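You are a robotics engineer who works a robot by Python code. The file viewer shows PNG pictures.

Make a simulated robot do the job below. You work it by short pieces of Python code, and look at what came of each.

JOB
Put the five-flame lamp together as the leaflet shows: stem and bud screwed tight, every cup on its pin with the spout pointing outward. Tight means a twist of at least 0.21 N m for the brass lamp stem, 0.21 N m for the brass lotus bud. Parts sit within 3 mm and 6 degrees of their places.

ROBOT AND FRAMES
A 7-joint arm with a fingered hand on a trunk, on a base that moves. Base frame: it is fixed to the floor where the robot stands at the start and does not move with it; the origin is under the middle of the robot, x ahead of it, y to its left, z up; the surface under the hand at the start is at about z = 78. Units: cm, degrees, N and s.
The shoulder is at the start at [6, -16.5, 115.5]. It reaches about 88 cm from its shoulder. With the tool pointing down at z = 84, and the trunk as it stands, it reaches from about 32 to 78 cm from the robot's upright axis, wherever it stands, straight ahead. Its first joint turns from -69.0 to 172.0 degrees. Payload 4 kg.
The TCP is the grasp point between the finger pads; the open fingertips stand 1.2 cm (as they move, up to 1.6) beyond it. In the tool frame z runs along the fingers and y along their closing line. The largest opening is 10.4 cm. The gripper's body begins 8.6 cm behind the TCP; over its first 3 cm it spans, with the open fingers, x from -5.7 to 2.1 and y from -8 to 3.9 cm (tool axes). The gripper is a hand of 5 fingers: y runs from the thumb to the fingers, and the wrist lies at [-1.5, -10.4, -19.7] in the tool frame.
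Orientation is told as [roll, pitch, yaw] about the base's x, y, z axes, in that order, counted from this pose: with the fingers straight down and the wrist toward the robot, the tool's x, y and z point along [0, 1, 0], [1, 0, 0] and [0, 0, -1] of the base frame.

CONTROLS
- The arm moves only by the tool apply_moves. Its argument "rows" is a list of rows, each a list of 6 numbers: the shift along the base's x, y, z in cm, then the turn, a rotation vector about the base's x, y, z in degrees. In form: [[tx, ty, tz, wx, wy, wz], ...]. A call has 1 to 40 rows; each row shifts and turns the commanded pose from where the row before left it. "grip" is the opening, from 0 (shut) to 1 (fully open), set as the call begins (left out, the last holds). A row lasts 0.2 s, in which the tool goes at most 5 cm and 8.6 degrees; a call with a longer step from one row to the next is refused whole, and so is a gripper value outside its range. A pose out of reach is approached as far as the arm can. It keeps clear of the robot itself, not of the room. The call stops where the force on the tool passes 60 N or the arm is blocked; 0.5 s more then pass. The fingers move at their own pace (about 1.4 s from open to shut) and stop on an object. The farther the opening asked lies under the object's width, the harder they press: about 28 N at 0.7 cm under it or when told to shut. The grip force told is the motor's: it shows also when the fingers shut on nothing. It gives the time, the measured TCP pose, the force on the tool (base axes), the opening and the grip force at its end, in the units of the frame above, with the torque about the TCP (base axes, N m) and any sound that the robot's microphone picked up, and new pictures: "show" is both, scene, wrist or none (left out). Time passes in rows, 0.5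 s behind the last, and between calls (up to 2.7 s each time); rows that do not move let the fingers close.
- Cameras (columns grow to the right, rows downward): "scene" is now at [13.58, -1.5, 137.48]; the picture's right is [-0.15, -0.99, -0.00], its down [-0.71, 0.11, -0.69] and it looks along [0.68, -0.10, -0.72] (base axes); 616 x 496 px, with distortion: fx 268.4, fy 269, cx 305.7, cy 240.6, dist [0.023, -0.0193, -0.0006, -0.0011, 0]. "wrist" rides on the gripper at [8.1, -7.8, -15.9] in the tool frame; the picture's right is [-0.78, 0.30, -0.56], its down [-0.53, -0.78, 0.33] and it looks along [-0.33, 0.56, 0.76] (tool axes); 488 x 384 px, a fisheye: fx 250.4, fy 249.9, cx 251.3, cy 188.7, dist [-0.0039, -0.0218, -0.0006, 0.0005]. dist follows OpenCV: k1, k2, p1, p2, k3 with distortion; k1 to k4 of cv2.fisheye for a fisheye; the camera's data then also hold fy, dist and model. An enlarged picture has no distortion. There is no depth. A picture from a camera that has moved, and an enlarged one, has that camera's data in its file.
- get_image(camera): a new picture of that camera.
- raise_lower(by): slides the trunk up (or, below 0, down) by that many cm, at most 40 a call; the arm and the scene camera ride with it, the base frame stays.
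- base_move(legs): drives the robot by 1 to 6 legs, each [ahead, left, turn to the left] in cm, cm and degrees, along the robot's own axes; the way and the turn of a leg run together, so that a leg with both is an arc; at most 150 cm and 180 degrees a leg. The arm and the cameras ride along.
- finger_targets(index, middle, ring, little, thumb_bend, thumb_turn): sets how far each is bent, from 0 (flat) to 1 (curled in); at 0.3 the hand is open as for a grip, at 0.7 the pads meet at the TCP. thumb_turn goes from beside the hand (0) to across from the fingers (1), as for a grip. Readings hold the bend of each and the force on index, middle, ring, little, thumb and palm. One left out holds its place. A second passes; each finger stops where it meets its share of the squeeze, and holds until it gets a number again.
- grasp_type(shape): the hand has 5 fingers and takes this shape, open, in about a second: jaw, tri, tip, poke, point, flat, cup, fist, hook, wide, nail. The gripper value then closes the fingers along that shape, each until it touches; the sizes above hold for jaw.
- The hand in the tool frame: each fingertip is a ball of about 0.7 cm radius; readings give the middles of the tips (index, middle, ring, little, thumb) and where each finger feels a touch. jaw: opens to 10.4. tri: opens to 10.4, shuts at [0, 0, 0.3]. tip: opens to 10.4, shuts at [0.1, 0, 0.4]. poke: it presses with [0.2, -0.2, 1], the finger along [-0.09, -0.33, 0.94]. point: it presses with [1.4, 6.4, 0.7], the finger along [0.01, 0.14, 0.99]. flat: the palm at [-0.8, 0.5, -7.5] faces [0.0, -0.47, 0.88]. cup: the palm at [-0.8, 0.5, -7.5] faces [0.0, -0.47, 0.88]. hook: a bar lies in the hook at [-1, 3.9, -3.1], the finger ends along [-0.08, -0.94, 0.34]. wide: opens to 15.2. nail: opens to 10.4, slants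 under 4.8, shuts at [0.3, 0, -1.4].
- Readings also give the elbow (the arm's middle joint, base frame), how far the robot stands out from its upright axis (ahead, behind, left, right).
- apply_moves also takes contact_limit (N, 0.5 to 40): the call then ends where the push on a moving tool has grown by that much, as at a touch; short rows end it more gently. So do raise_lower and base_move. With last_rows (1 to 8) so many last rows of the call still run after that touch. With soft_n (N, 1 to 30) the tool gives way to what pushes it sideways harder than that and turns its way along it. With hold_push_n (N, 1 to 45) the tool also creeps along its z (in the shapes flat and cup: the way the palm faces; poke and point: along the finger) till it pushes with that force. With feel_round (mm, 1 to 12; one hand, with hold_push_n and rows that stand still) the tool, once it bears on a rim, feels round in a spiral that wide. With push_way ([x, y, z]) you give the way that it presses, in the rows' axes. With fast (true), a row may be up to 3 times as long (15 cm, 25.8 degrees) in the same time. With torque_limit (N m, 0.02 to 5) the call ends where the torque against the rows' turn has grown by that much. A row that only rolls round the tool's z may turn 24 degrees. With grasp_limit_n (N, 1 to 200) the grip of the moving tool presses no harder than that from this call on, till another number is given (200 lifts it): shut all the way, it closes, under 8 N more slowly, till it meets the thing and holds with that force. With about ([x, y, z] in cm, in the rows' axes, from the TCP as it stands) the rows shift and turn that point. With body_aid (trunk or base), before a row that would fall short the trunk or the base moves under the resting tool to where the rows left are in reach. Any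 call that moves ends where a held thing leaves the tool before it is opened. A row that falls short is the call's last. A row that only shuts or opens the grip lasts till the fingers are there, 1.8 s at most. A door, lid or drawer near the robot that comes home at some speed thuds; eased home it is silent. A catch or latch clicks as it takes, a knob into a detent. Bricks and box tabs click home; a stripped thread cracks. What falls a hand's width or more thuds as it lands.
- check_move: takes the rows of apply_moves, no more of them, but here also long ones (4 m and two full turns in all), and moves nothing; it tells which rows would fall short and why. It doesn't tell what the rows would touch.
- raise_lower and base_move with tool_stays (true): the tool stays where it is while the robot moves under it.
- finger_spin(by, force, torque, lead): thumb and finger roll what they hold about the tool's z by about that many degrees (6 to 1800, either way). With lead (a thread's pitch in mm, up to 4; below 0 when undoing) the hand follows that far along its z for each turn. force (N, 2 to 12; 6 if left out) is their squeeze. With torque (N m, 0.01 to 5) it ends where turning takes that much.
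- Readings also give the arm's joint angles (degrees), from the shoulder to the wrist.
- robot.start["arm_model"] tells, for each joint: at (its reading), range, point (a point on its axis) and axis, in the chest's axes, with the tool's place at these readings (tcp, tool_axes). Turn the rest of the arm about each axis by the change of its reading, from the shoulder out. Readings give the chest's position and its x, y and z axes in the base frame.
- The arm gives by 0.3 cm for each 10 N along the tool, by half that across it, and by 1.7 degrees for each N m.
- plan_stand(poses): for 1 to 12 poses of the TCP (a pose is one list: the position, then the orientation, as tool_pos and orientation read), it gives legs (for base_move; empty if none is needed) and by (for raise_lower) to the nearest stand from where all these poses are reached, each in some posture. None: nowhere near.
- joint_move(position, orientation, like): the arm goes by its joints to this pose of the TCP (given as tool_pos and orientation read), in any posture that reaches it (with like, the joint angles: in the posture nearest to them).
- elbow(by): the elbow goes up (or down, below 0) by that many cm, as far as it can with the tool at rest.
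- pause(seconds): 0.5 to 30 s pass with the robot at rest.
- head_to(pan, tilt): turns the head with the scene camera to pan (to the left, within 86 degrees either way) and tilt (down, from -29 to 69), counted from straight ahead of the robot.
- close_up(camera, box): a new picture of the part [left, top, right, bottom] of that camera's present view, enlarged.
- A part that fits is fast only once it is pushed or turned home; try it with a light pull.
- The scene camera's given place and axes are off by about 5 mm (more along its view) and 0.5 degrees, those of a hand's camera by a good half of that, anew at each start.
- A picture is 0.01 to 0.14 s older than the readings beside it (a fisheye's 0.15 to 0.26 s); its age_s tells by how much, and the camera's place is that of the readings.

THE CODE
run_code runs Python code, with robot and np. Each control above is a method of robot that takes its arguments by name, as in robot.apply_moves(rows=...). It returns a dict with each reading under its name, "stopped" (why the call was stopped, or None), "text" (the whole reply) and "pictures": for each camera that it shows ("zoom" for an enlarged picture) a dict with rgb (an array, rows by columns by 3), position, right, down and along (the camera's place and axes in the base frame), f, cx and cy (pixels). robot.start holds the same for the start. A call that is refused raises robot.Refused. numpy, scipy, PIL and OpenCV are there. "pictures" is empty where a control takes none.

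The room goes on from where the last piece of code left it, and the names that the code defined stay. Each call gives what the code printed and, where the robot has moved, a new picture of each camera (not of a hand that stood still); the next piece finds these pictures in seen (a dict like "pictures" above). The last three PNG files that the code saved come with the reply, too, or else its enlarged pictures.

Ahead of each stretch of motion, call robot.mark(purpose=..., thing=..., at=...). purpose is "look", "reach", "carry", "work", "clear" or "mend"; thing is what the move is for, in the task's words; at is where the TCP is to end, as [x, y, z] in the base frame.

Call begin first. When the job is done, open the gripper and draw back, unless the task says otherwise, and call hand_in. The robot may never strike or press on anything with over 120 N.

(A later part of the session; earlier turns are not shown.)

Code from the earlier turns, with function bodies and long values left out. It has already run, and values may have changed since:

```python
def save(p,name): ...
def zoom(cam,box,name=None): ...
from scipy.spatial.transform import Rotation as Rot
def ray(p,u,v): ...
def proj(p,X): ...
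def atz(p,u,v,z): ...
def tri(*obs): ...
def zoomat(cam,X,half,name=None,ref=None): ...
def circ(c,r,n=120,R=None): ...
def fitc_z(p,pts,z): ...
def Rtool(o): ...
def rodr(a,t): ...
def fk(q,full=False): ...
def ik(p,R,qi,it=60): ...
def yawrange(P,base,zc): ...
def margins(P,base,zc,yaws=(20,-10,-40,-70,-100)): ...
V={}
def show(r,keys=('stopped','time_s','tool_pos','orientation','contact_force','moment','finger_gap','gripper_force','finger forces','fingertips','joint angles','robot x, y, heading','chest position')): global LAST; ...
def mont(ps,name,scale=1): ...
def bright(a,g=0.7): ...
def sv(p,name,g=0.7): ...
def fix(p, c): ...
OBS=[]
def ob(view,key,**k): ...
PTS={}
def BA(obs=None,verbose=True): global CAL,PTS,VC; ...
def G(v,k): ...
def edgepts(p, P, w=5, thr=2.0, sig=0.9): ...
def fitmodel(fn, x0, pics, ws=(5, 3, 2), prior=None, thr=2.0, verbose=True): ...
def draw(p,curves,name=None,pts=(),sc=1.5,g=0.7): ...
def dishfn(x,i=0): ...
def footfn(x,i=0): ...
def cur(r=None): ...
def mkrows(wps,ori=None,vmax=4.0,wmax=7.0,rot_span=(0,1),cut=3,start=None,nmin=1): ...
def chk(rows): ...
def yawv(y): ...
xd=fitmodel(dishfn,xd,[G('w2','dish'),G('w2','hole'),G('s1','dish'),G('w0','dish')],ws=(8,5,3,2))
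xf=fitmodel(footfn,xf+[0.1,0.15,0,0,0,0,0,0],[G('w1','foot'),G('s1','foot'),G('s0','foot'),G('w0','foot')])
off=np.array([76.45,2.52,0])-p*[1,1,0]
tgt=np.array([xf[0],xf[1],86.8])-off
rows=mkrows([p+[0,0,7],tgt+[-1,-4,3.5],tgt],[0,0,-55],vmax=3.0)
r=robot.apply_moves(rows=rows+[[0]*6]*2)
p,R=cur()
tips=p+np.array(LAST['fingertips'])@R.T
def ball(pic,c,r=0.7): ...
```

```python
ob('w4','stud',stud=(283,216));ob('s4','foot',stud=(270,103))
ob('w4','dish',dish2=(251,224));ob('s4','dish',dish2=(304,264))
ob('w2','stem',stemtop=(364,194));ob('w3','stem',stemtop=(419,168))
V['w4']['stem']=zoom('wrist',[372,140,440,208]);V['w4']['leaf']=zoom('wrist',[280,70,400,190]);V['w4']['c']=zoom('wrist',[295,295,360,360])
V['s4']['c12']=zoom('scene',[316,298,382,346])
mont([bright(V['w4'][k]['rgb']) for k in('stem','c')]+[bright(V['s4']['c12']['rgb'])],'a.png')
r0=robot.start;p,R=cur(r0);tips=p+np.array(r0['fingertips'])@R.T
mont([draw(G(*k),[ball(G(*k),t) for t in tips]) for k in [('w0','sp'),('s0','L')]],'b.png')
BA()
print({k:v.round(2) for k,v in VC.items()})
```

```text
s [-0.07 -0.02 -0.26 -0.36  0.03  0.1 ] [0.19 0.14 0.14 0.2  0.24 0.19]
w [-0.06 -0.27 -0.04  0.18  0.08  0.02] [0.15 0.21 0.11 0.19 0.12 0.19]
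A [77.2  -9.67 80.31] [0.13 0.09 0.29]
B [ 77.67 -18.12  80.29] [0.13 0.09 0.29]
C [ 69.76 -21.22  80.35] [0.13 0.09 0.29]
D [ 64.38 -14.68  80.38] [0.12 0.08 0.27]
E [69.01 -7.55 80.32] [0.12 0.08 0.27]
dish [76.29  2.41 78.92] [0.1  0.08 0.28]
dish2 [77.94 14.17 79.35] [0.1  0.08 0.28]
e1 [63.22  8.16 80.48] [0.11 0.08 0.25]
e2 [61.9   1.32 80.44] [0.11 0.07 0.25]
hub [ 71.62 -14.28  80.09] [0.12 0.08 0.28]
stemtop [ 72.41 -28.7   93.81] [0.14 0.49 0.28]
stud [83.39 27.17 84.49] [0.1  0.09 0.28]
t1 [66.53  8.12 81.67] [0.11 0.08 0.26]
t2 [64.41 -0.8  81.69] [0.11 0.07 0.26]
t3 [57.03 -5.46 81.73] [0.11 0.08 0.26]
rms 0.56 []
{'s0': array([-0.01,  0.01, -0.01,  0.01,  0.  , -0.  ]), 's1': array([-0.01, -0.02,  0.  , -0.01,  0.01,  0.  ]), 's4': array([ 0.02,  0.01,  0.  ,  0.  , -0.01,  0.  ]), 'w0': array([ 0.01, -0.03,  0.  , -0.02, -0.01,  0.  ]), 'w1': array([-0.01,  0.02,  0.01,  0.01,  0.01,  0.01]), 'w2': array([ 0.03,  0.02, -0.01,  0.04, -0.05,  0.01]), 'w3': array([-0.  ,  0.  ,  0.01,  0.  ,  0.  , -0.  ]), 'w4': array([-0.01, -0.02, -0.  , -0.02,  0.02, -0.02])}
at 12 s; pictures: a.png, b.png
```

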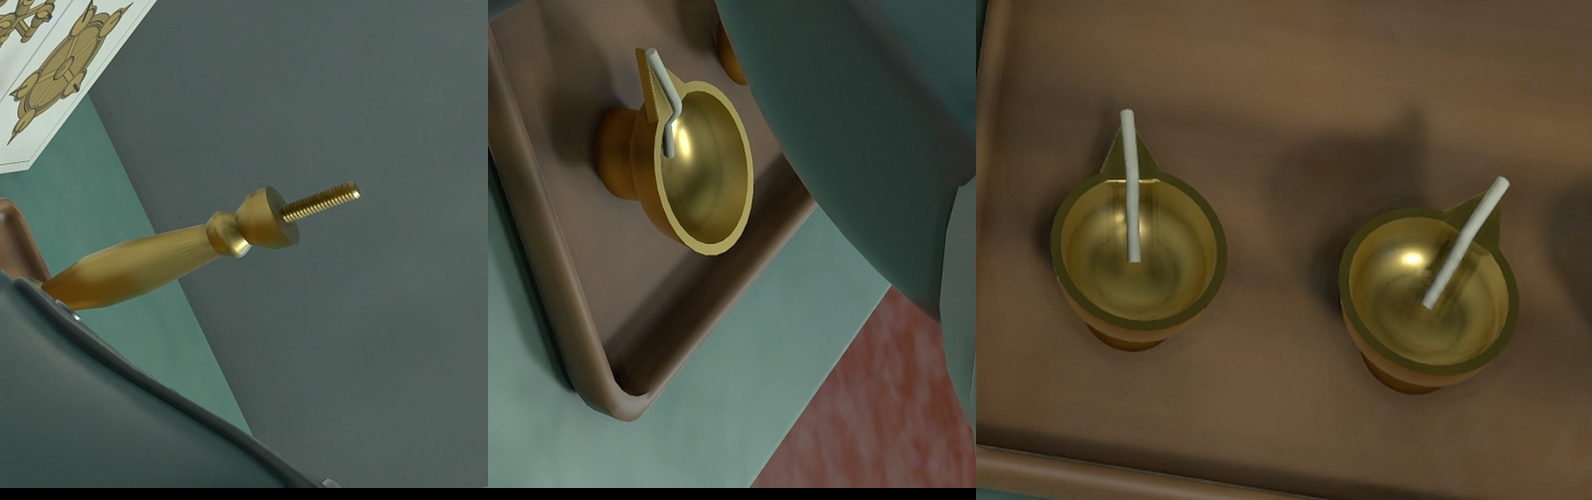

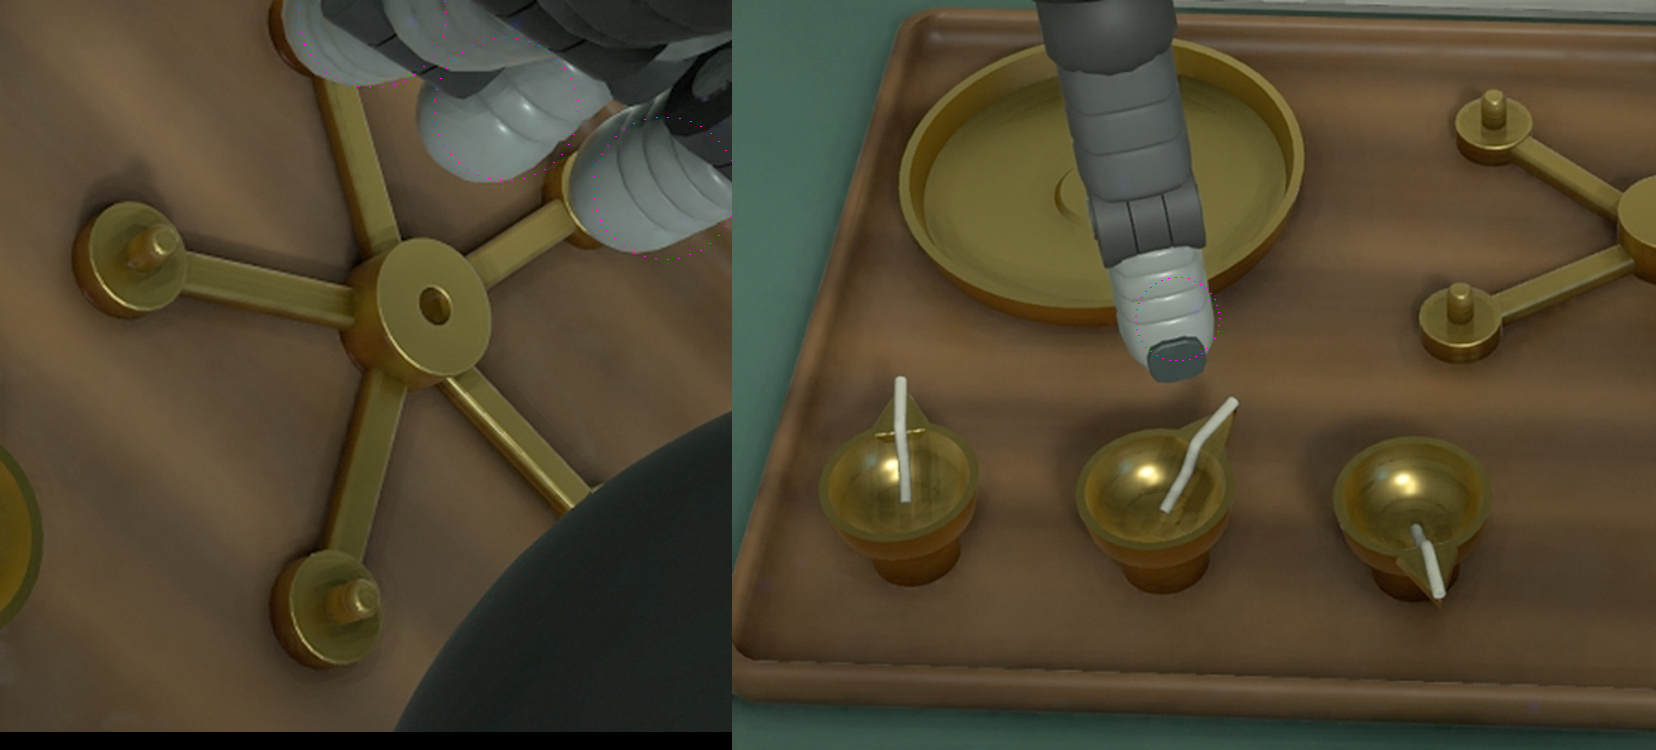

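```python
ob('w4','stem',stemtop=(355,189));ob('w4','c',t1=(164,52),e1=(181,155));ob('s4','c12',t1=(151,112),e1=(158,261),t2=(527,179),e2=(451,305))
BA()
def dish6(x,i=0):
    R=Rot.from_rotvec([x[3],x[4],0],degrees=True).as_matrix();c=np.array(x[:3]);n=R[:,2]
    return [circ(c+n*1.0,6.12,R=R),circ(c+n*1.0,5.81,R=R),circ(c,0.45,40,R),circ(c,1.41,60,R)]
x6=fitmodel(dish6,[*PTS['dish2'],-7,0],[G('w4','dish'),G('s4','dish')],ws=(14,8,5,3,2))
mont([draw(G(*k),dish6(x6)) for k in [('w4','dish'),('s4','dish')]],'a.png')
V['w4']['th']=zoom('wrist',[195,255,275,335])
p,R=cur()
def intool(pic,u,v,x):
    o,d=ray(pic,u,v);o=R.T@(o-p);d=R.T@d;return (o+d*(x-o[0])/d[0]).round(2)
for x in (1.3,1.6,1.9): print('idx DIP',intool(G('w4','tips'),203/1.5,262/1.5,x),'PIP',intool(G('w4','tips'),325/1.5,202/1.5,x))
for x in (0.8,1.1,1.4): print('thumb IP',intool(G('w4','dish'),185,413,x))
for x in (-0.8,-1.1): print('thumb IP s',intool(G('s4','hand'),(955-732)/1.5,572/1.5,x))
for x in (-3.5,-3.8): print('ring/little DIP s',intool(G('s4','hand'),(1507-732)/1.5,430/1.5,x))
tips=p+np.array(LAST['fingertips'])@R.T
draw(G('w4','th'),[ball(G('w4','th'),t) for t in tips],'b.png')
```

```text
s [ 0.03 -0.01 -0.24 -0.39  0.03  0.11] [0.17 0.13 0.13 0.18 0.24 0.19]
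w [ 0.06 -0.1  -0.01  0.14  0.08  0.01] [0.14 0.17 0.11 0.17 0.12 0.18]
A [77.29 -9.64 80.45] [0.12 0.09 0.28]
B [ 77.76 -18.09  80.43] [0.13 0.1  0.28]
C [ 69.86 -21.18  80.47] [0.13 0.1  0.28]
D [ 64.49 -14.65  80.49] [0.12 0.09 0.26]
E [69.11 -7.53 80.44] [0.11 0.08 0.26]
dish [76.35  2.45 79.1 ] [0.09 0.08 0.27]
dish2 [77.97 14.2  79.51] [0.09 0.08 0.27]
e1 [63.32  8.18 80.57] [0.1  0.08 0.25]
e2 [62.01  1.33 80.53] [0.1  0.08 0.25]
hub [ 71.71 -14.25  80.22] [0.12 0.09 0.27]
stemtop [ 72.51 -28.16  93.96] [0.14 0.54 0.26]
stud [83.41 27.17 84.67] [0.1  0.09 0.28]
t1 [66.6   8.13 81.85] [0.09 0.08 0.25]
t2 [64.52 -0.78 81.81] [0.1  0.08 0.25]
t3 [57.15 -5.44 81.8 ] [0.11 0.08 0.25]
rms 0.84 [(('w4', 'stem', 'stemtop'), array([ 6.3, -0.5]))]
[77.97 14.2  79.5  -9.81  2.41] n 553 med 0.35
idx DIP [ 1.3   5.02 -1.41] PIP [ 1.3   4.66 -3.36]
idx DIP [ 1.6   4.42 -2.09] PIP [ 1.6   4.08 -3.95]
idx DIP [ 1.9   3.83 -2.76] PIP [ 1.9   3.5  -4.53]
thumb IP [ 0.8  -6.12 -2.11]
thumb IP [ 1.1  -6.2  -2.71]
thumb IP [ 1.4  -6.28 -3.31]
thumb IP s [-0.8  -5.73 -1.98]
thumb IP s [-1.1  -5.87 -2.34]
ring/little DIP s [-3.5   6.35 -0.96]
ring/little DIP s [-3.8   6.09 -1.35]
at 12 s; pictures: a.png, b.png
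```

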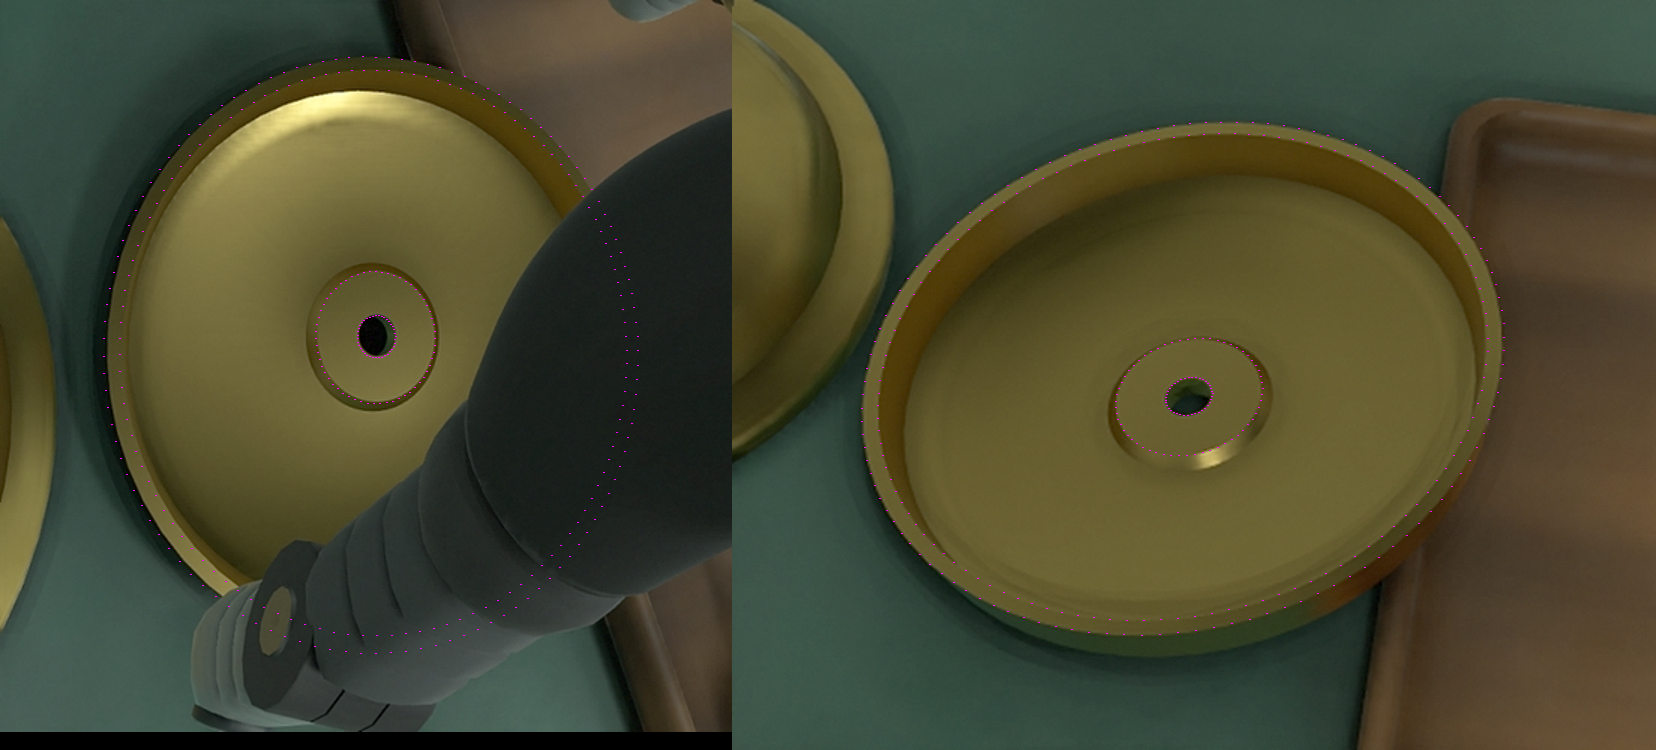

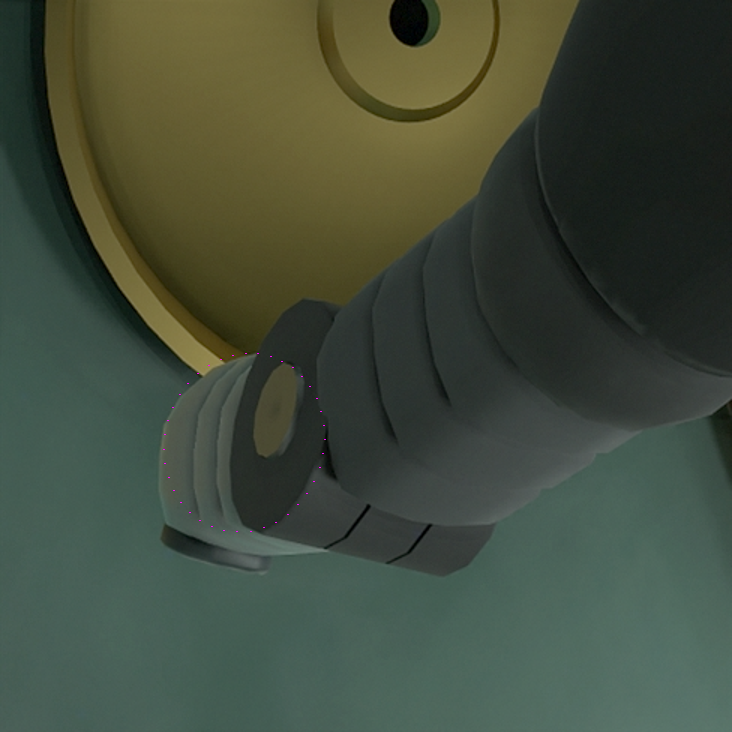

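```python
LOG=[]
def show(r,keys=('stopped','time_s','tool_pos','orientation','contact_force','moment','finger_gap','gripper_force','finger forces','fingertips','joint angles')):
    global LAST
    LAST=r;LOG.append({k:v for k,v in r.items() if k!='pictures'})
    known=set(robot.start.keys())
    print(' | '.join(f'{k}: {r[k]}' for k in keys if k in r))
    ex=[l for l in r['text'].split('\n') if l.split(':')[0] not in known]
    if ex: print('  EXTRA',ex)
OBS[:]=[o for o in OBS if o[2]!='stemtop'];BA(verbose=False)
x6=fitmodel(dish6,x6,[G('w4','dish'),G('s4','dish')],ws=(5,3,2))
Rd=Rot.from_rotvec([x6[3],x6[4],0],degrees=True).as_matrix()
Rt=Rd@Rtool([0,0,-12]);n=Rd[:,2]
tgt=x6[:3]-0.15*n+0.4*Rt[:,0]
print(tgt)
rows=mkrows([tgt+n*7,tgt],Rt,vmax=2.0,rot_span=(0,0.6));chk(rows)
robot.mark(purpose='mend',thing='drip dish of the lamp',at=tgt.round(1).tolist())
r=robot.apply_moves(rows=rows,grip=0.94);show(r)
```

```text
[77.92 14.18 79.37 -9.72  2.4 ] n 574 med 0.29
[77.99721449 14.54132544 79.15765769]
13 rows; every row is in reach
fingertips at the last pose, as now bent (base frame): [[84.0, 13.9, 78.7], [83.7, 12.2, 78.9], [83.5, 10.6, 79.6], [82.9, 9.6, 81.9], [71.9, 15.9, 79.1]]
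stopped: None | time_s: 15.5 | tool_pos: [77.94, 14.61, 79.08] | orientation: [-10.5, 0.3, -12.1] | contact_force: [0.3, -0.2, -0.4] | moment: [0.01, 0.01, -0.01] | finger_gap: 14.19 | gripper_force: 0.1 | finger forces: [0.1, 0.1, 0.0, 0.0, 0.0, 0.1] | fingertips: [[0.64, 7.87, -1.01], [-1.14, 7.8, -0.93], [-2.81, 7.86, -1.38], [-4.48, 7.42, -3.43], [0.0, -7.9, -1.17]] | joint angles: [85.1, 25.2, -111.9, 97.4, -134.6, 82.1, -79.6]
  EXTRA ["joints allow a turn about the tool's z of: [280.0, -70.0]"]
at 16 s; pictures: scene, wrist
```

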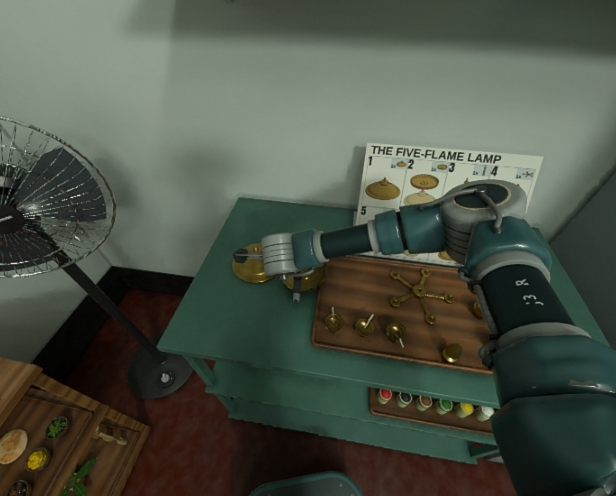

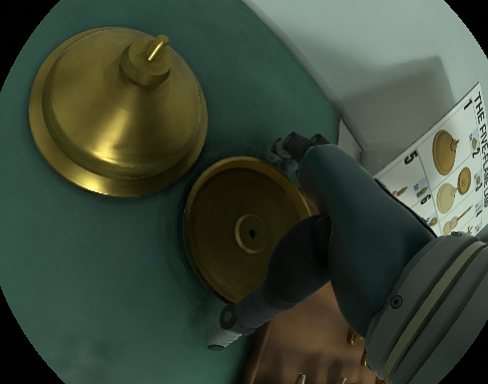

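```python
V['w5']={'full':seen['wrist']}
V['w5']['stud']=zoom('wrist',[112,22,187,97]);V['w5']['hole']=zoom('wrist',[220,200,285,265]);V['w5']['dish']=zoom('wrist',[175,145,330,315]);V['w5']['foot']=zoom('wrist',[25,20,215,205])
r=robot.apply_moves(rows=[[0]*6]*2,grip=0.0,grasp_limit_n=15);show(r)
mont([bright(V['w5'][k]['rgb']) for k in('stud','hole')]+[bright(zoom('wrist',[175,145,330,335])['rgb'])],'a.png')
```

```text
stopped: None | time_s: 17.8 | tool_pos: [77.89, 14.61, 79.06] | orientation: [-10.3, 0.5, -12.0] | contact_force: [-0.9, 0.2, 2.0] | moment: [0.02, 0.08, -0.01] | finger_gap: 11.43 | gripper_force: 15.2 | finger forces: [7.7, 5.9, 4.5, 0.0, 19.3, 0.1] | fingertips: [[0.63, 6.74, -0.13], [-1.15, 6.28, 0.16], [-2.83, 6.16, -0.05], [-4.29, 5.62, -1.85], [0.13, -6.26, -0.03]] | joint angles: [85.1, 25.2, -111.8, 97.4, -134.4, 82.1, -79.7]
  EXTRA ['mean force: [0.03, 0.0, 0.63]', 'touch: [[0.58, 6.15, -1.2], [-0.9, 5.99, -0.44], [-2.67, 5.77, -1.23], -, [0.01, -5.76, -1.1]]', "joints allow a turn about the tool's z of: [280.0, -70.0]"]
at 18 s; pictures: scene, wrist, a.png
```

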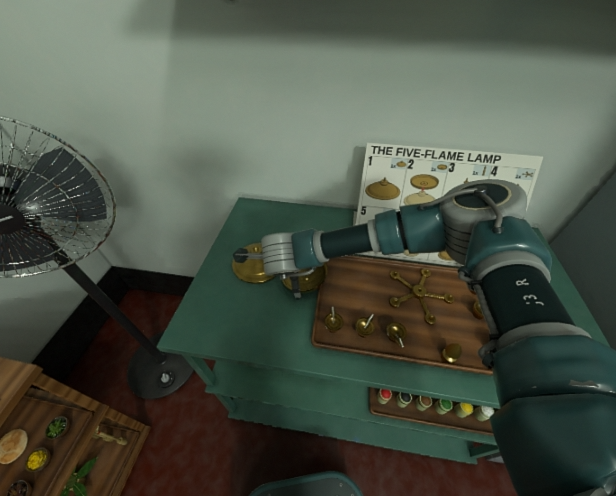

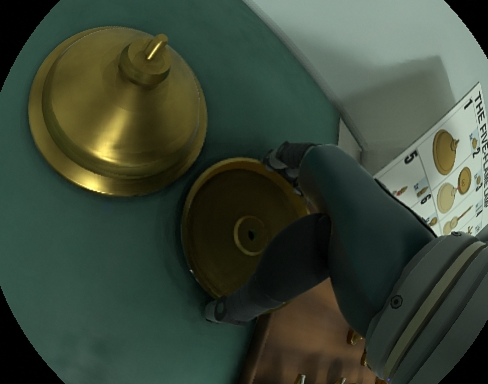

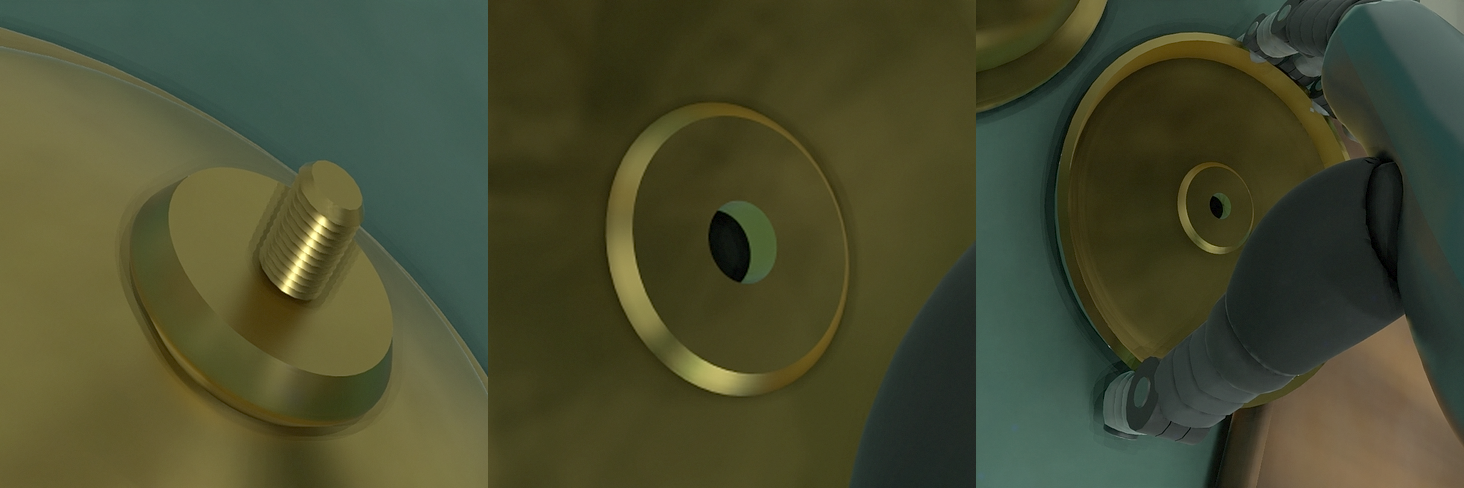

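```python
ob('w5','stud',stud=(333,186));ob('w5','hole',dish2=(254.5,242.5));BA()
p,R=cur()
robot.mark(purpose='carry',thing='drip dish of the lamp',at=[83.4,27.6,83.7])
r=robot.apply_moves(rows=mkrows([p+[0,0,2.6]],[0,0,-12],vmax=0.8,rot_span=(0.2,1))+[[0]*6]*3);show(r)
```

```text
s [ 0.01  0.04 -0.26 -0.43  0.01  0.05] [0.15 0.12 0.12 0.16 0.23 0.18]
w [-0.06 -0.15 -0.03  0.18  0.   -0.05] [0.1  0.12 0.1  0.17 0.08 0.16]
A [77.24 -9.67 80.48] [0.11 0.09 0.21]
B [ 77.71 -18.12  80.48] [0.11 0.09 0.21]
C [ 69.79 -21.21  80.53] [0.1  0.09 0.2 ]
D [ 64.42 -14.68  80.55] [0.09 0.08 0.2 ]
E [69.05 -7.56 80.48] [0.09 0.07 0.21]
dish [76.33  2.41 79.09] [0.07 0.07 0.22]
dish2 [77.96 14.18 79.46] [0.07 0.07 0.21]
e1 [63.29  8.16 80.56] [0.07 0.07 0.2 ]
e2 [61.95  1.32 80.58] [0.07 0.07 0.2 ]
hub [ 71.66 -14.28  80.26] [0.1  0.08 0.21]
stud [83.43 27.16 84.63] [0.08 0.08 0.23]
t1 [66.57  8.1  81.85] [0.07 0.07 0.21]
t2 [64.47 -0.8  81.85] [0.07 0.07 0.21]
t3 [57.08 -5.46 81.88] [0.09 0.08 0.2 ]
rms 0.59 []
stopped: None | time_s: 19.6 | tool_pos: [77.87, 14.7, 81.87] | orientation: [-0.2, -0.3, -12.1] | contact_force: [0.1, 0.2, -2.7] | moment: [0.01, 0.02, 0.02] | finger_gap: 11.41 | gripper_force: 14.6 | finger forces: [7.7, 7.1, 6.2, 0.0, 20.3, 0.0] | fingertips: [[0.65, 6.69, -0.21], [-1.15, 6.28, 0.16], [-2.77, 6.21, -0.1], [-4.29, 5.62, -1.85], [-0.06, -6.31, -0.03]] | joint angles: [86.2, 32.6, -109.1, 104.9, -137.5, 76.8, -75.4]
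  EXTRA ['mean force: [0.18, 0.25, -2.46]', 'touch: [[0.57, 6.12, -1.17], [-0.97, 5.99, -0.4], [-2.7, 5.76, -1.22], -, [-0.2, -5.69, -1.06]]', "joints allow a turn about the tool's z of: [280.0, -60.0]"]
at 20 s; pictures: scene, wrist
```

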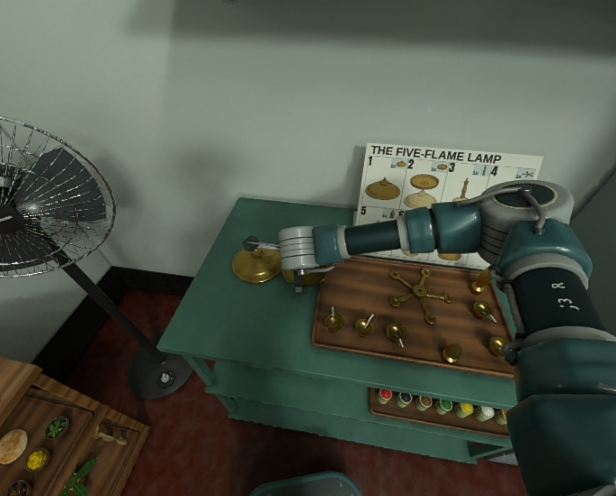

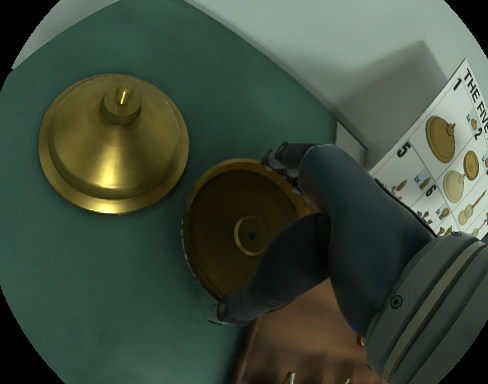

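```python
V['w6']={'full':seen['wrist']}
V['w6']['stud']=zoom('wrist',[90,72,155,137]);V['w6']['hole']=zoom('wrist',[220,200,285,265]);V['w6']['dish']=zoom('wrist',[172,150,330,315]);V['w6']['foot']=zoom('wrist',[35,65,195,220])
V['s6']={'dish':zoom('scene',[270,240,336,296])}
p,R=cur()
def collar(x,i=0): return [circ([x[0],x[1],x[2]],1.4,60),circ([x[0],x[1],x[2]+1.5],x[3],30)]
for k in [('w6','stud'),('w5','stud'),('w4','stud')]:
    fitmodel(lambda x,i:collar([x[0],x[1],83.13,x[2]]),[83.43,27.16,0.29],[G(*k)],ws=(10,6,3))
xc=fitmodel(collar,[83.43,27.16,83.13,0.29],[G('w6','stud'),G('w5','stud'),G('w4','stud'),G('s4','foot'),G('w1','foot')],ws=(10,6,3))
xh=fitmodel(dish6,[*(p-0.4*R[:,0]+[0,0,0.2]),0,0],[G('w6','dish'),G('w6','hole'),G('s6','dish')],ws=(14,8,5,3,2))
print('hub top in tool',(R.T@(xh[:3]-p)).round(2))
mont([draw(G('w6','dish'),dish6(xh),sc=1),draw(G('w6','hole'),dish6(xh),sc=1),draw(G('w6','stud'),collar(xc),sc=1)],'a.png')
draw(G('s6','dish'),dish6(xh),'b.png');
```

```text
[83.47 27.2   0.39] n 81 med 0.25
[83.4  27.13  0.25] n 69 med 0.92
[83.43 27.12  0.31] n 81 med 0.34
[83.43 27.13 83.09  0.41] n 380 med 0.73
[77.9  14.21 81.83  1.69 -0.83] n 369 med 0.5
hub top in tool [-0.47  0.14  0.04]
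at 20 s; pictures: a.png, b.png
```

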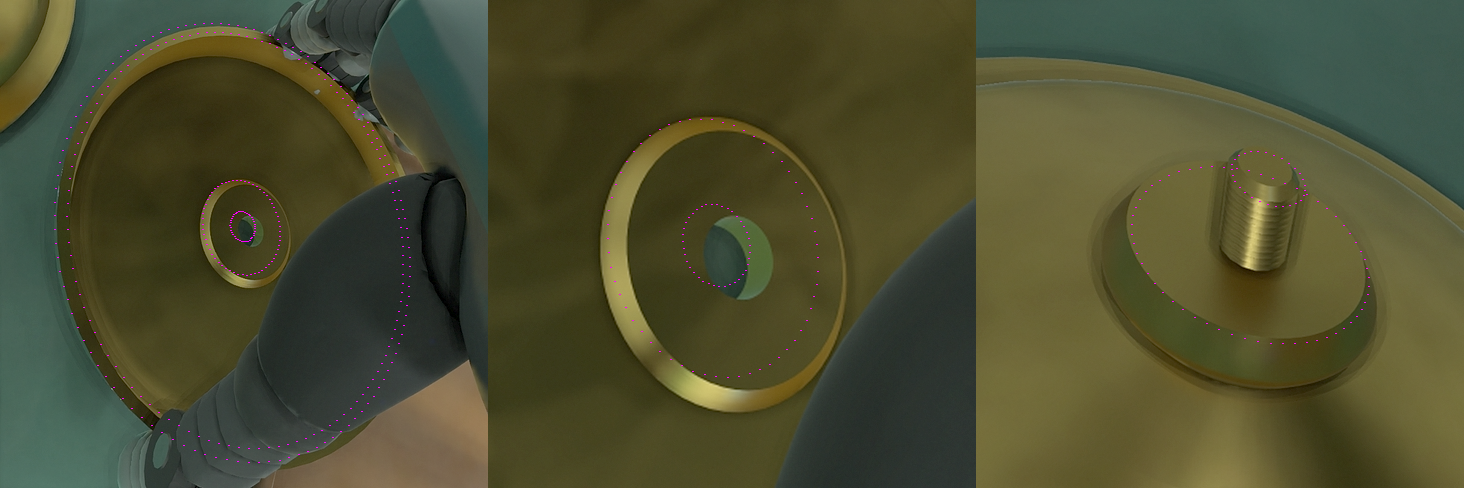

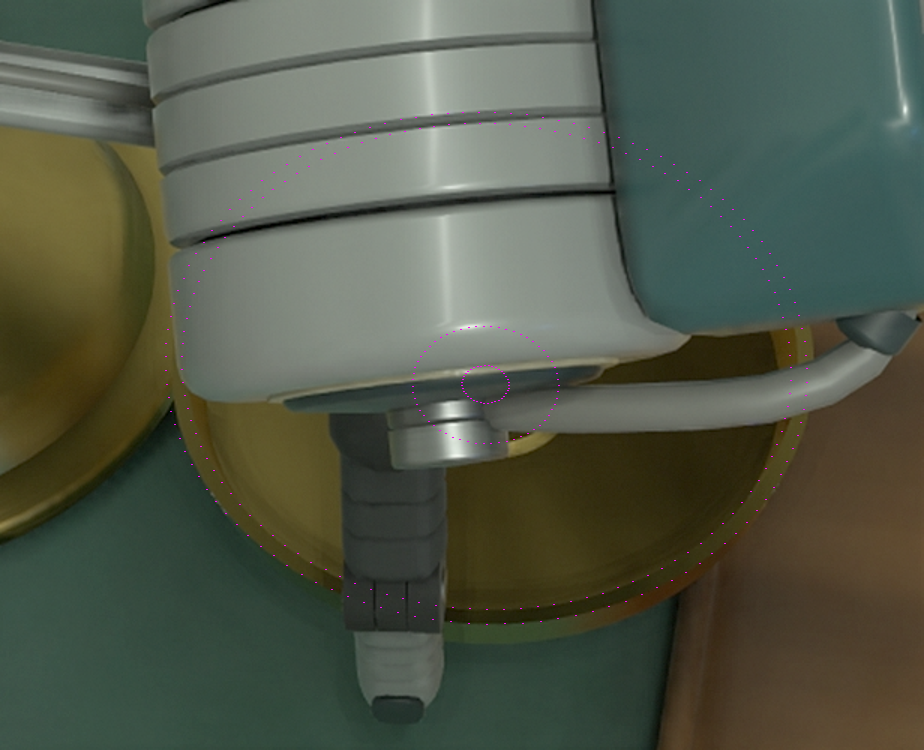

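```python
ob('w6','stud',stud=(1265-976,166));BA(verbose=False);print(PTS['stud'])
c0=atz(G('w6','hole'),251,257,82.1);print(c0)
xh=fitmodel(dish6,[*c0,0,0],[G('w6','dish'),G('w6','hole')],ws=(5,3,2))
print('hub top in tool',(R.T@(xh[:3]-p)).round(2))
mont([draw(G('w6','dish'),dish6(xh),sc=1),draw(G('w6','hole'),dish6(xh),sc=1),draw(G('s6','dish'),dish6(xh),sc=1)],'a.png')
```

```text
[83.410674   27.15893525 84.75334283]
[77.70180449 13.9952946  82.1       ]
[77.69 14.03 82.14 -0.6  -1.29] n 377 med 0.25
hub top in tool [-0.69 -0.04 -0.27]
at 20 s; pictures: a.png
```

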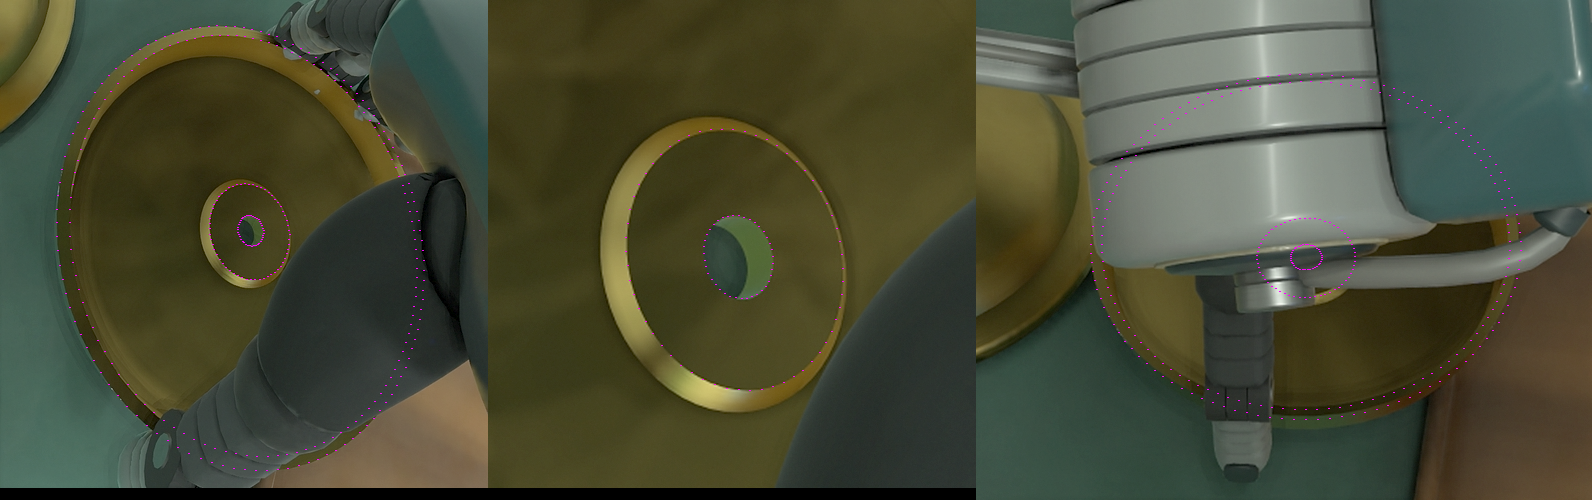

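```python
STUD=np.array([83.42,27.15,84.65])
Rt=Rtool([0,0,-12]);hub_t=np.array([-0.65,-0.02,-0.25])
tgt=STUD+[0,0,1.05]-Rt@hub_t;print(tgt)
rows=mkrows([p+[0,0,5.5],tgt+[-0.5,-1.2,1.6],tgt],Rt,vmax=2.2)
r=robot.apply_moves(rows=rows);show(r)
V['w7']={'full':seen['wrist'] if False else None}
V['w7']['hole']=zoom('wrist',[220,200,285,265]);V['w7']['dish']=zoom('wrist',[160,140,330,325])
p,R=cur()
xh=fitmodel(dish6,[*(p+R@[-0.69,-0.04,-0.27]),-0.6,-1.3],[G('w7','dish'),G('w7','hole')],ws=(8,5,3,2))
print('hub top in tool',(R.T@(xh[:3]-p)).round(2))
mont([draw(G('w7','dish'),dish6(xh)+footfn([83.42,27.15,83.1,1.4,84.65,0.3,78.55,7.19]),sc=1.3),draw(G('w7','hole'),dish6(xh)+[circ(STUD,0.29,30)],sc=1.3)],'a.png')
```

```text
[83.57470555 27.78163771 85.45      ]
stopped: None | time_s: 22.2 | tool_pos: [83.67, 27.68, 85.42] | orientation: [0.5, 0.2, -12.0] | contact_force: [0.1, -0.2, -2.9] | moment: [0.02, -0.03, -0.04] | finger_gap: 11.55 | gripper_force: 14.9 | finger forces: [8.2, 6.5, 6.5, 0.0, 20.1, 0.0] | fingertips: [[0.59, 6.58, -0.24], [-1.15, 6.28, 0.16], [-2.76, 6.07, -0.13], [-4.29, 5.62, -1.85], [0.04, -6.28, -0.05]] | joint angles: [87.3, 10.8, -103.4, 79.0, -128.1, 77.0, -83.0]
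  EXTRA ['touch: [[0.61, 6.09, -1.26], [-1.0, 6.02, -0.33], [-2.69, 5.77, -1.3], -, [-0.15, -5.73, -0.98]]', "joints allow a turn about the tool's z of: [70.0, -60.0]"]
[83.54 27.15 85.55  0.32 -1.16] n 375 med 0.25
hub top in tool [-0.54 -0.02 -0.14]
at 22 s; pictures: scene, wrist, a.png
```

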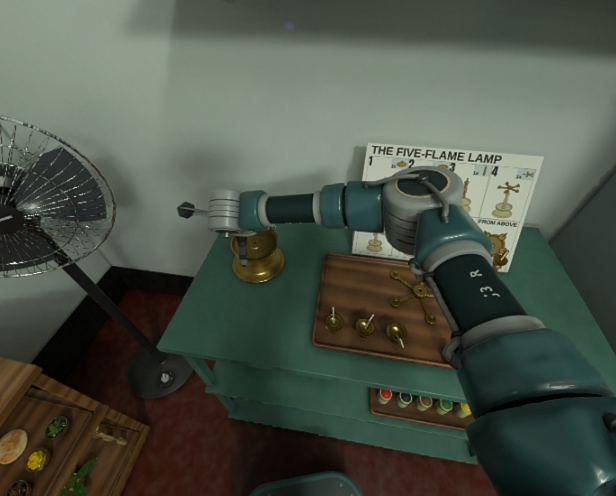

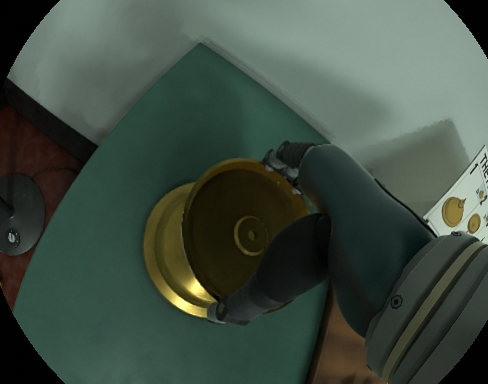

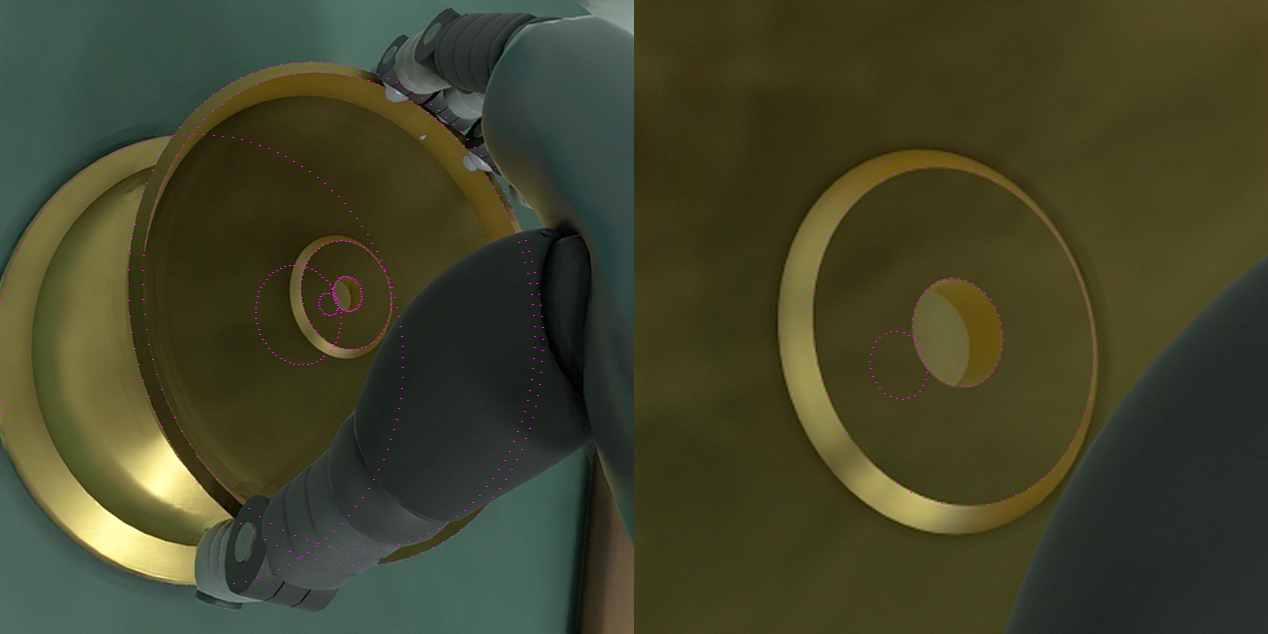

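```python
V['s7']={'dish':zoom('scene',[222,216,296,286])}
xh2=fitmodel(dish6,xh,[G('s7','dish')],ws=(5,3,2),prior=lambda y:(y[2:]-xh[2:])/[0.05,0.3,0.3])
def footrim(x,i=0): return [circ([x[0],x[1],78.55],7.19)]
fitmodel(footrim,[83.42,27.15],[G('s7','dish')]);fitmodel(footrim,[83.42,27.15],[G('w7','dish')]);fitmodel(footrim,[83.42,27.15],[G('w6','foot')]);fitmodel(footrim,[83.42,27.15],[G('s4','foot')])
draw(G('s7','dish'),dish6(xh)+footrim([83.42,27.15]),'a.png');
```

```text
[83.68 27.23 85.53  0.25 -0.99] n 272 med 0.23
[83.47 27.2 ] n 90 med 0.22
[83.51 27.22] n 54 med 0.5
[83.43 27.2 ] n 120 med 0.51
[83.5  27.21] n 113 med 0.21
at 22 s; pictures: a.png
```

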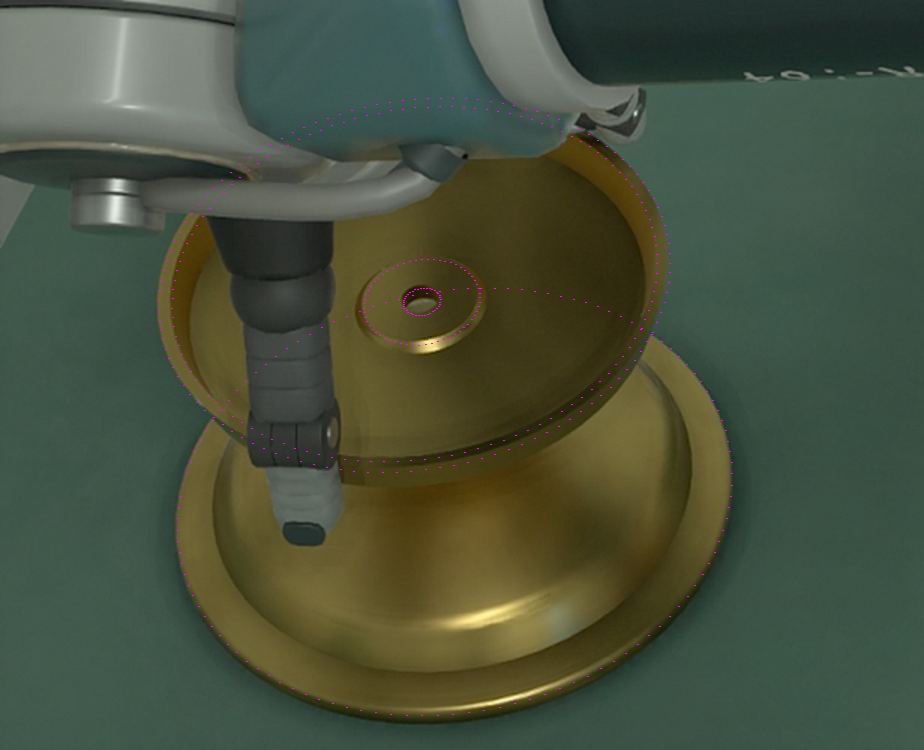

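```python
rows=[[-0.15,0,-0.1,0,0,0]]+[[0,0,-0.25,0,0,0]]*9
r=robot.apply_moves(rows=rows,contact_limit=5);show(r)
```

```text
stopped: stopped in row 10: the force on the tool changed by as much as was asked; the commanded pose now lies on the row's line, as far along as the tool got | time_s: 24.9 | tool_pos: [83.6, 27.56, 83.35] | orientation: [0.5, 0.2, -12.0] | contact_force: [0.1, 0.0, -0.1] | moment: [0.0, 0.01, -0.02] | finger_gap: 11.47 | gripper_force: 15.2 | finger forces: [6.9, 6.3, 7.8, 0.0, 19.5, 0.0] | fingertips: [[0.66, 6.57, -0.19], [-1.15, 6.28, 0.16], [-2.8, 6.03, -0.04], [-4.29, 5.62, -1.85], [0.04, -6.28, -0.05]] | joint angles: [85.6, 10.3, -104.4, 78.0, -129.5, 75.6, -82.1]
  EXTRA ['touch: [[0.58, 5.95, -1.31], [-0.98, 6.0, -0.26], [-2.72, 5.8, -1.21], -, [-0.11, -5.64, -0.97]]', "joints allow a turn about the tool's z of: [70.0, -60.0]", "stopped in row 10: the force on the tool changed by as much as was asked; the commanded pose now lies on the row's line, as far along as the tool got"]
at 25 s; pictures: scene, wrist
```

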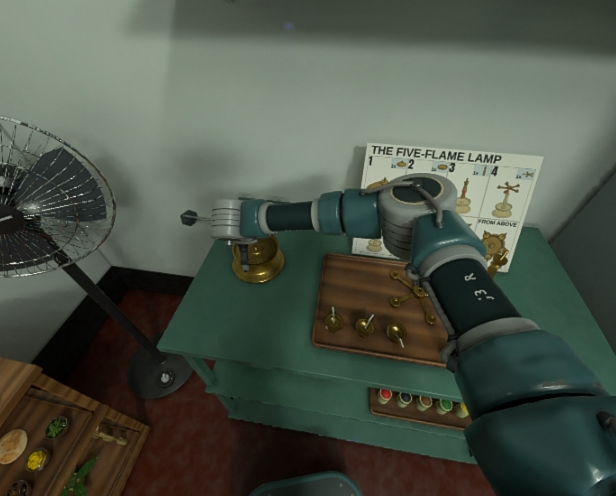

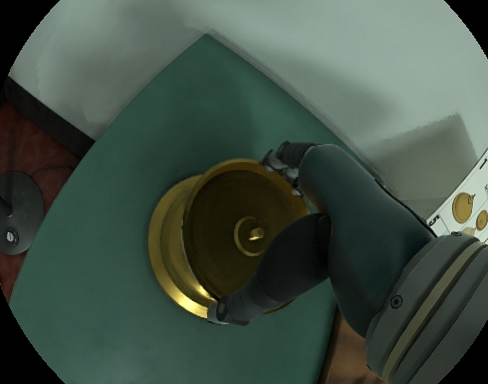

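```python
V['w8']={'hole':zoom('wrist',[220,200,285,265])};V['s8']={'dish':zoom('scene',[222,216,296,286])}
def rev(c,prof,pic,R=np.eye(3),rings=(),step=0.12):
    # silhouette curves of a body of revolution; prof: list of (h,r)
    c=np.array(c,float);o=R.T@(pic['position']-c);D=np.hypot(o[0],o[1]);ph=np.arctan2(o[1],o[0]);out=[]
    for (h0,r0),(h1,r1) in zip(prof[:-1],prof[1:]):
        if abs(h1-h0)<1e-6: continue
        k=(r1-r0)/(h1-h0);n=max(3,int(abs(h1-h0)/step)) if step<1 else int(step);t=np.linspace(0.1,0.9,n);h=h0+t*(h1-h0);r=r0+t*(r1-r0)
        cs=np.clip((r+k*(o[2]-h))/D,-1,1)
        for sg in(-1,1):
            a=ph+sg*np.arccos(cs);out.append(c+np.stack([r*np.cos(a),r*np.sin(a),h],1)@R.T)
    for h,r in rings: out.append(circ(c+R[:,2]*h,r,50,R))
    return out
a=G('s0','stem');b=G('w3','stem');c=G('w1','sp')
print('base ring',tri((a,265,378),(b,58,311),(c,385,295)))
print('knob',tri((a,317,140),(b,263,227)))
Xs=tri((a,265,378),(b,58,311),(c,385,295))[0]
def onaxis(pic,u,v,xy):
    o,d=ray(pic,u,v);t=((xy-o[:2])@d[:2])/(d[:2]@d[:2]);X=o+t*d;return round(X[2],2),round(np.linalg.norm(X[:2]-xy),2)
for nm,uv in dict(top=(419,168),collarc=(326,202),col_a=(309,173),col_b=(341,232),col_low_a=(288,183),col_low_b=(318,239),neck=(270,203),neckb=(288,235),knob_a=(250,204),knob_b=(274,251),belly_a=(120,254),belly_b=(135,308),base_a=(40,287),base_b=(58,336),bot=(14,318)).items(): print(nm,onaxis(b,*uv,Xs[:2]))
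mont([bright(V['w8']['hole']['rgb']),bright(V['s8']['dish']['rgb'])],'a.png')
```

```text
base ring (array([ 72.3 , -29.2 ,  80.46]), [0.16, 0.15, 0.05])
knob (array([ 72.43, -29.24,  89.19]), [0.07, 0.07])
top (np.float64(94.03), np.float64(0.06))
collarc (np.float64(91.33), np.float64(0.17))
col_a (np.float64(91.32), np.float64(1.52))
col_b (np.float64(91.29), np.float64(1.18))
col_low_a (np.float64(90.62), np.float64(1.48))
col_low_b (np.float64(90.58), np.float64(1.12))
neck (np.float64(89.82), np.float64(1.0))
neckb (np.float64(89.83), np.float64(0.53))
knob_a (np.float64(89.24), np.float64(1.29))
knob_b (np.float64(89.19), np.float64(0.95))
belly_a (np.float64(84.18), np.float64(1.5))
belly_b (np.float64(83.7), np.float64(1.16))
base_a (np.float64(80.37), np.float64(1.56))
base_b (np.float64(80.09), np.float64(1.13))
bot (np.float64(78.52), np.float64(0.58))
at 25 s; pictures: a.png
```

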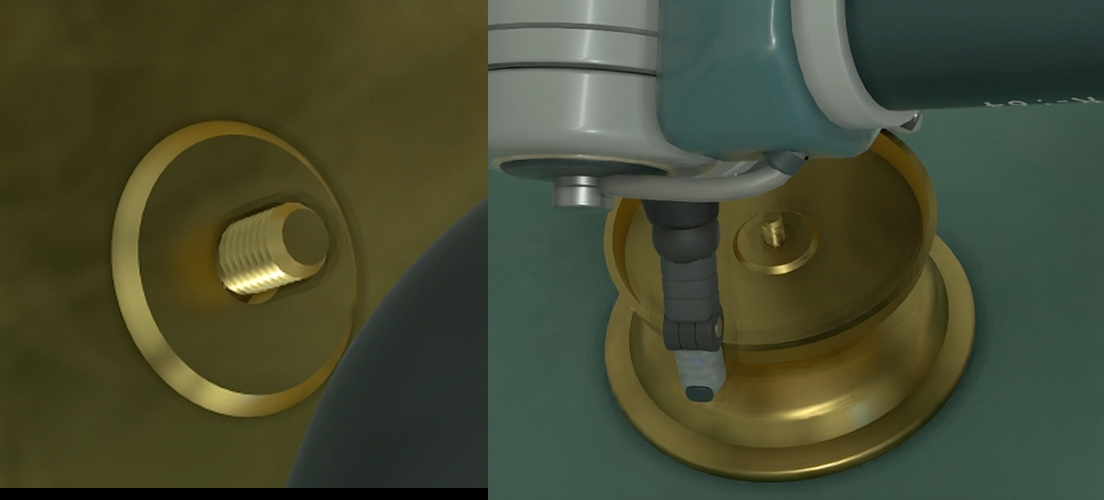

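```python
print('TL',tri((G('s1','full'),367,143),(G('w0','full'),324,40)),'TR',tri((G('s1','full'),543,157),(G('s0','full'),404,116),(G('w0','full'),422,168)),'BL',tri((G('s1','full'),352,253),(G('w0','full'),231,126)))
def stemprof(y): return [(0,y[0]),(y[1],y[0])],[(y[2],y[3]),(y[4],y[5]),(y[6],y[5])],[(y[6]+0.3,y[7]),(y[8]-0.2,y[7])]
def stemfn(x,pic,R=np.eye(3)):
    y=x[3:];a,b,c=stemprof(y)
    return rev(x[:3],a,pic,R,step=10)+rev(x[:3],b,pic,R,step=8)+rev(x[:3],c,pic,R,step=12,rings=[(y[6],y[5]),(y[8],0.24),(y[1],y[0])])
pics=[G('w3','stem'),G('w2','stem'),G('w4','stem'),G('s0','stem'),G('w1','sp')]
xs0=np.array([72.45,-29.2,78.55,1.35,1.65,11.3,0.78,12.05,1.32,12.75,0.33,15.45])
xs=fitmodel(lambda x,i:stemfn(x,pics[i]),xs0,pics,ws=(7,5,3,2),prior=lambda y:[(y[2]-78.55)/0.02])
mont([draw(p_,stemfn(xs,p_),sc=1) for p_ in pics[:3]],'a.png');mont([draw(p_,stemfn(xs,p_),sc=1) for p_ in pics[3:]],'b.png')
```

```text
TL (array([102.08,  -2.72, 104.09]), [0.11, 0.11]) TR (array([ 93.13, -43.65, 104.57]), [0.31, 0.28, 0.49]) BL (array([84.09,  0.89, 80.81]), [0.08, 0.08])
[ 7.23900000e+01 -2.92100000e+01  7.85500000e+01  1.39000000e+00
  1.68000000e+00 -2.06774265e+06  2.65972949e+07 -2.06794344e+06
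  1.40000000e+00  1.27800000e+01  3.60000000e-01  1.55000000e+01] n 535 med 0.45
at 25 s; pictures: a.png, b.png
```

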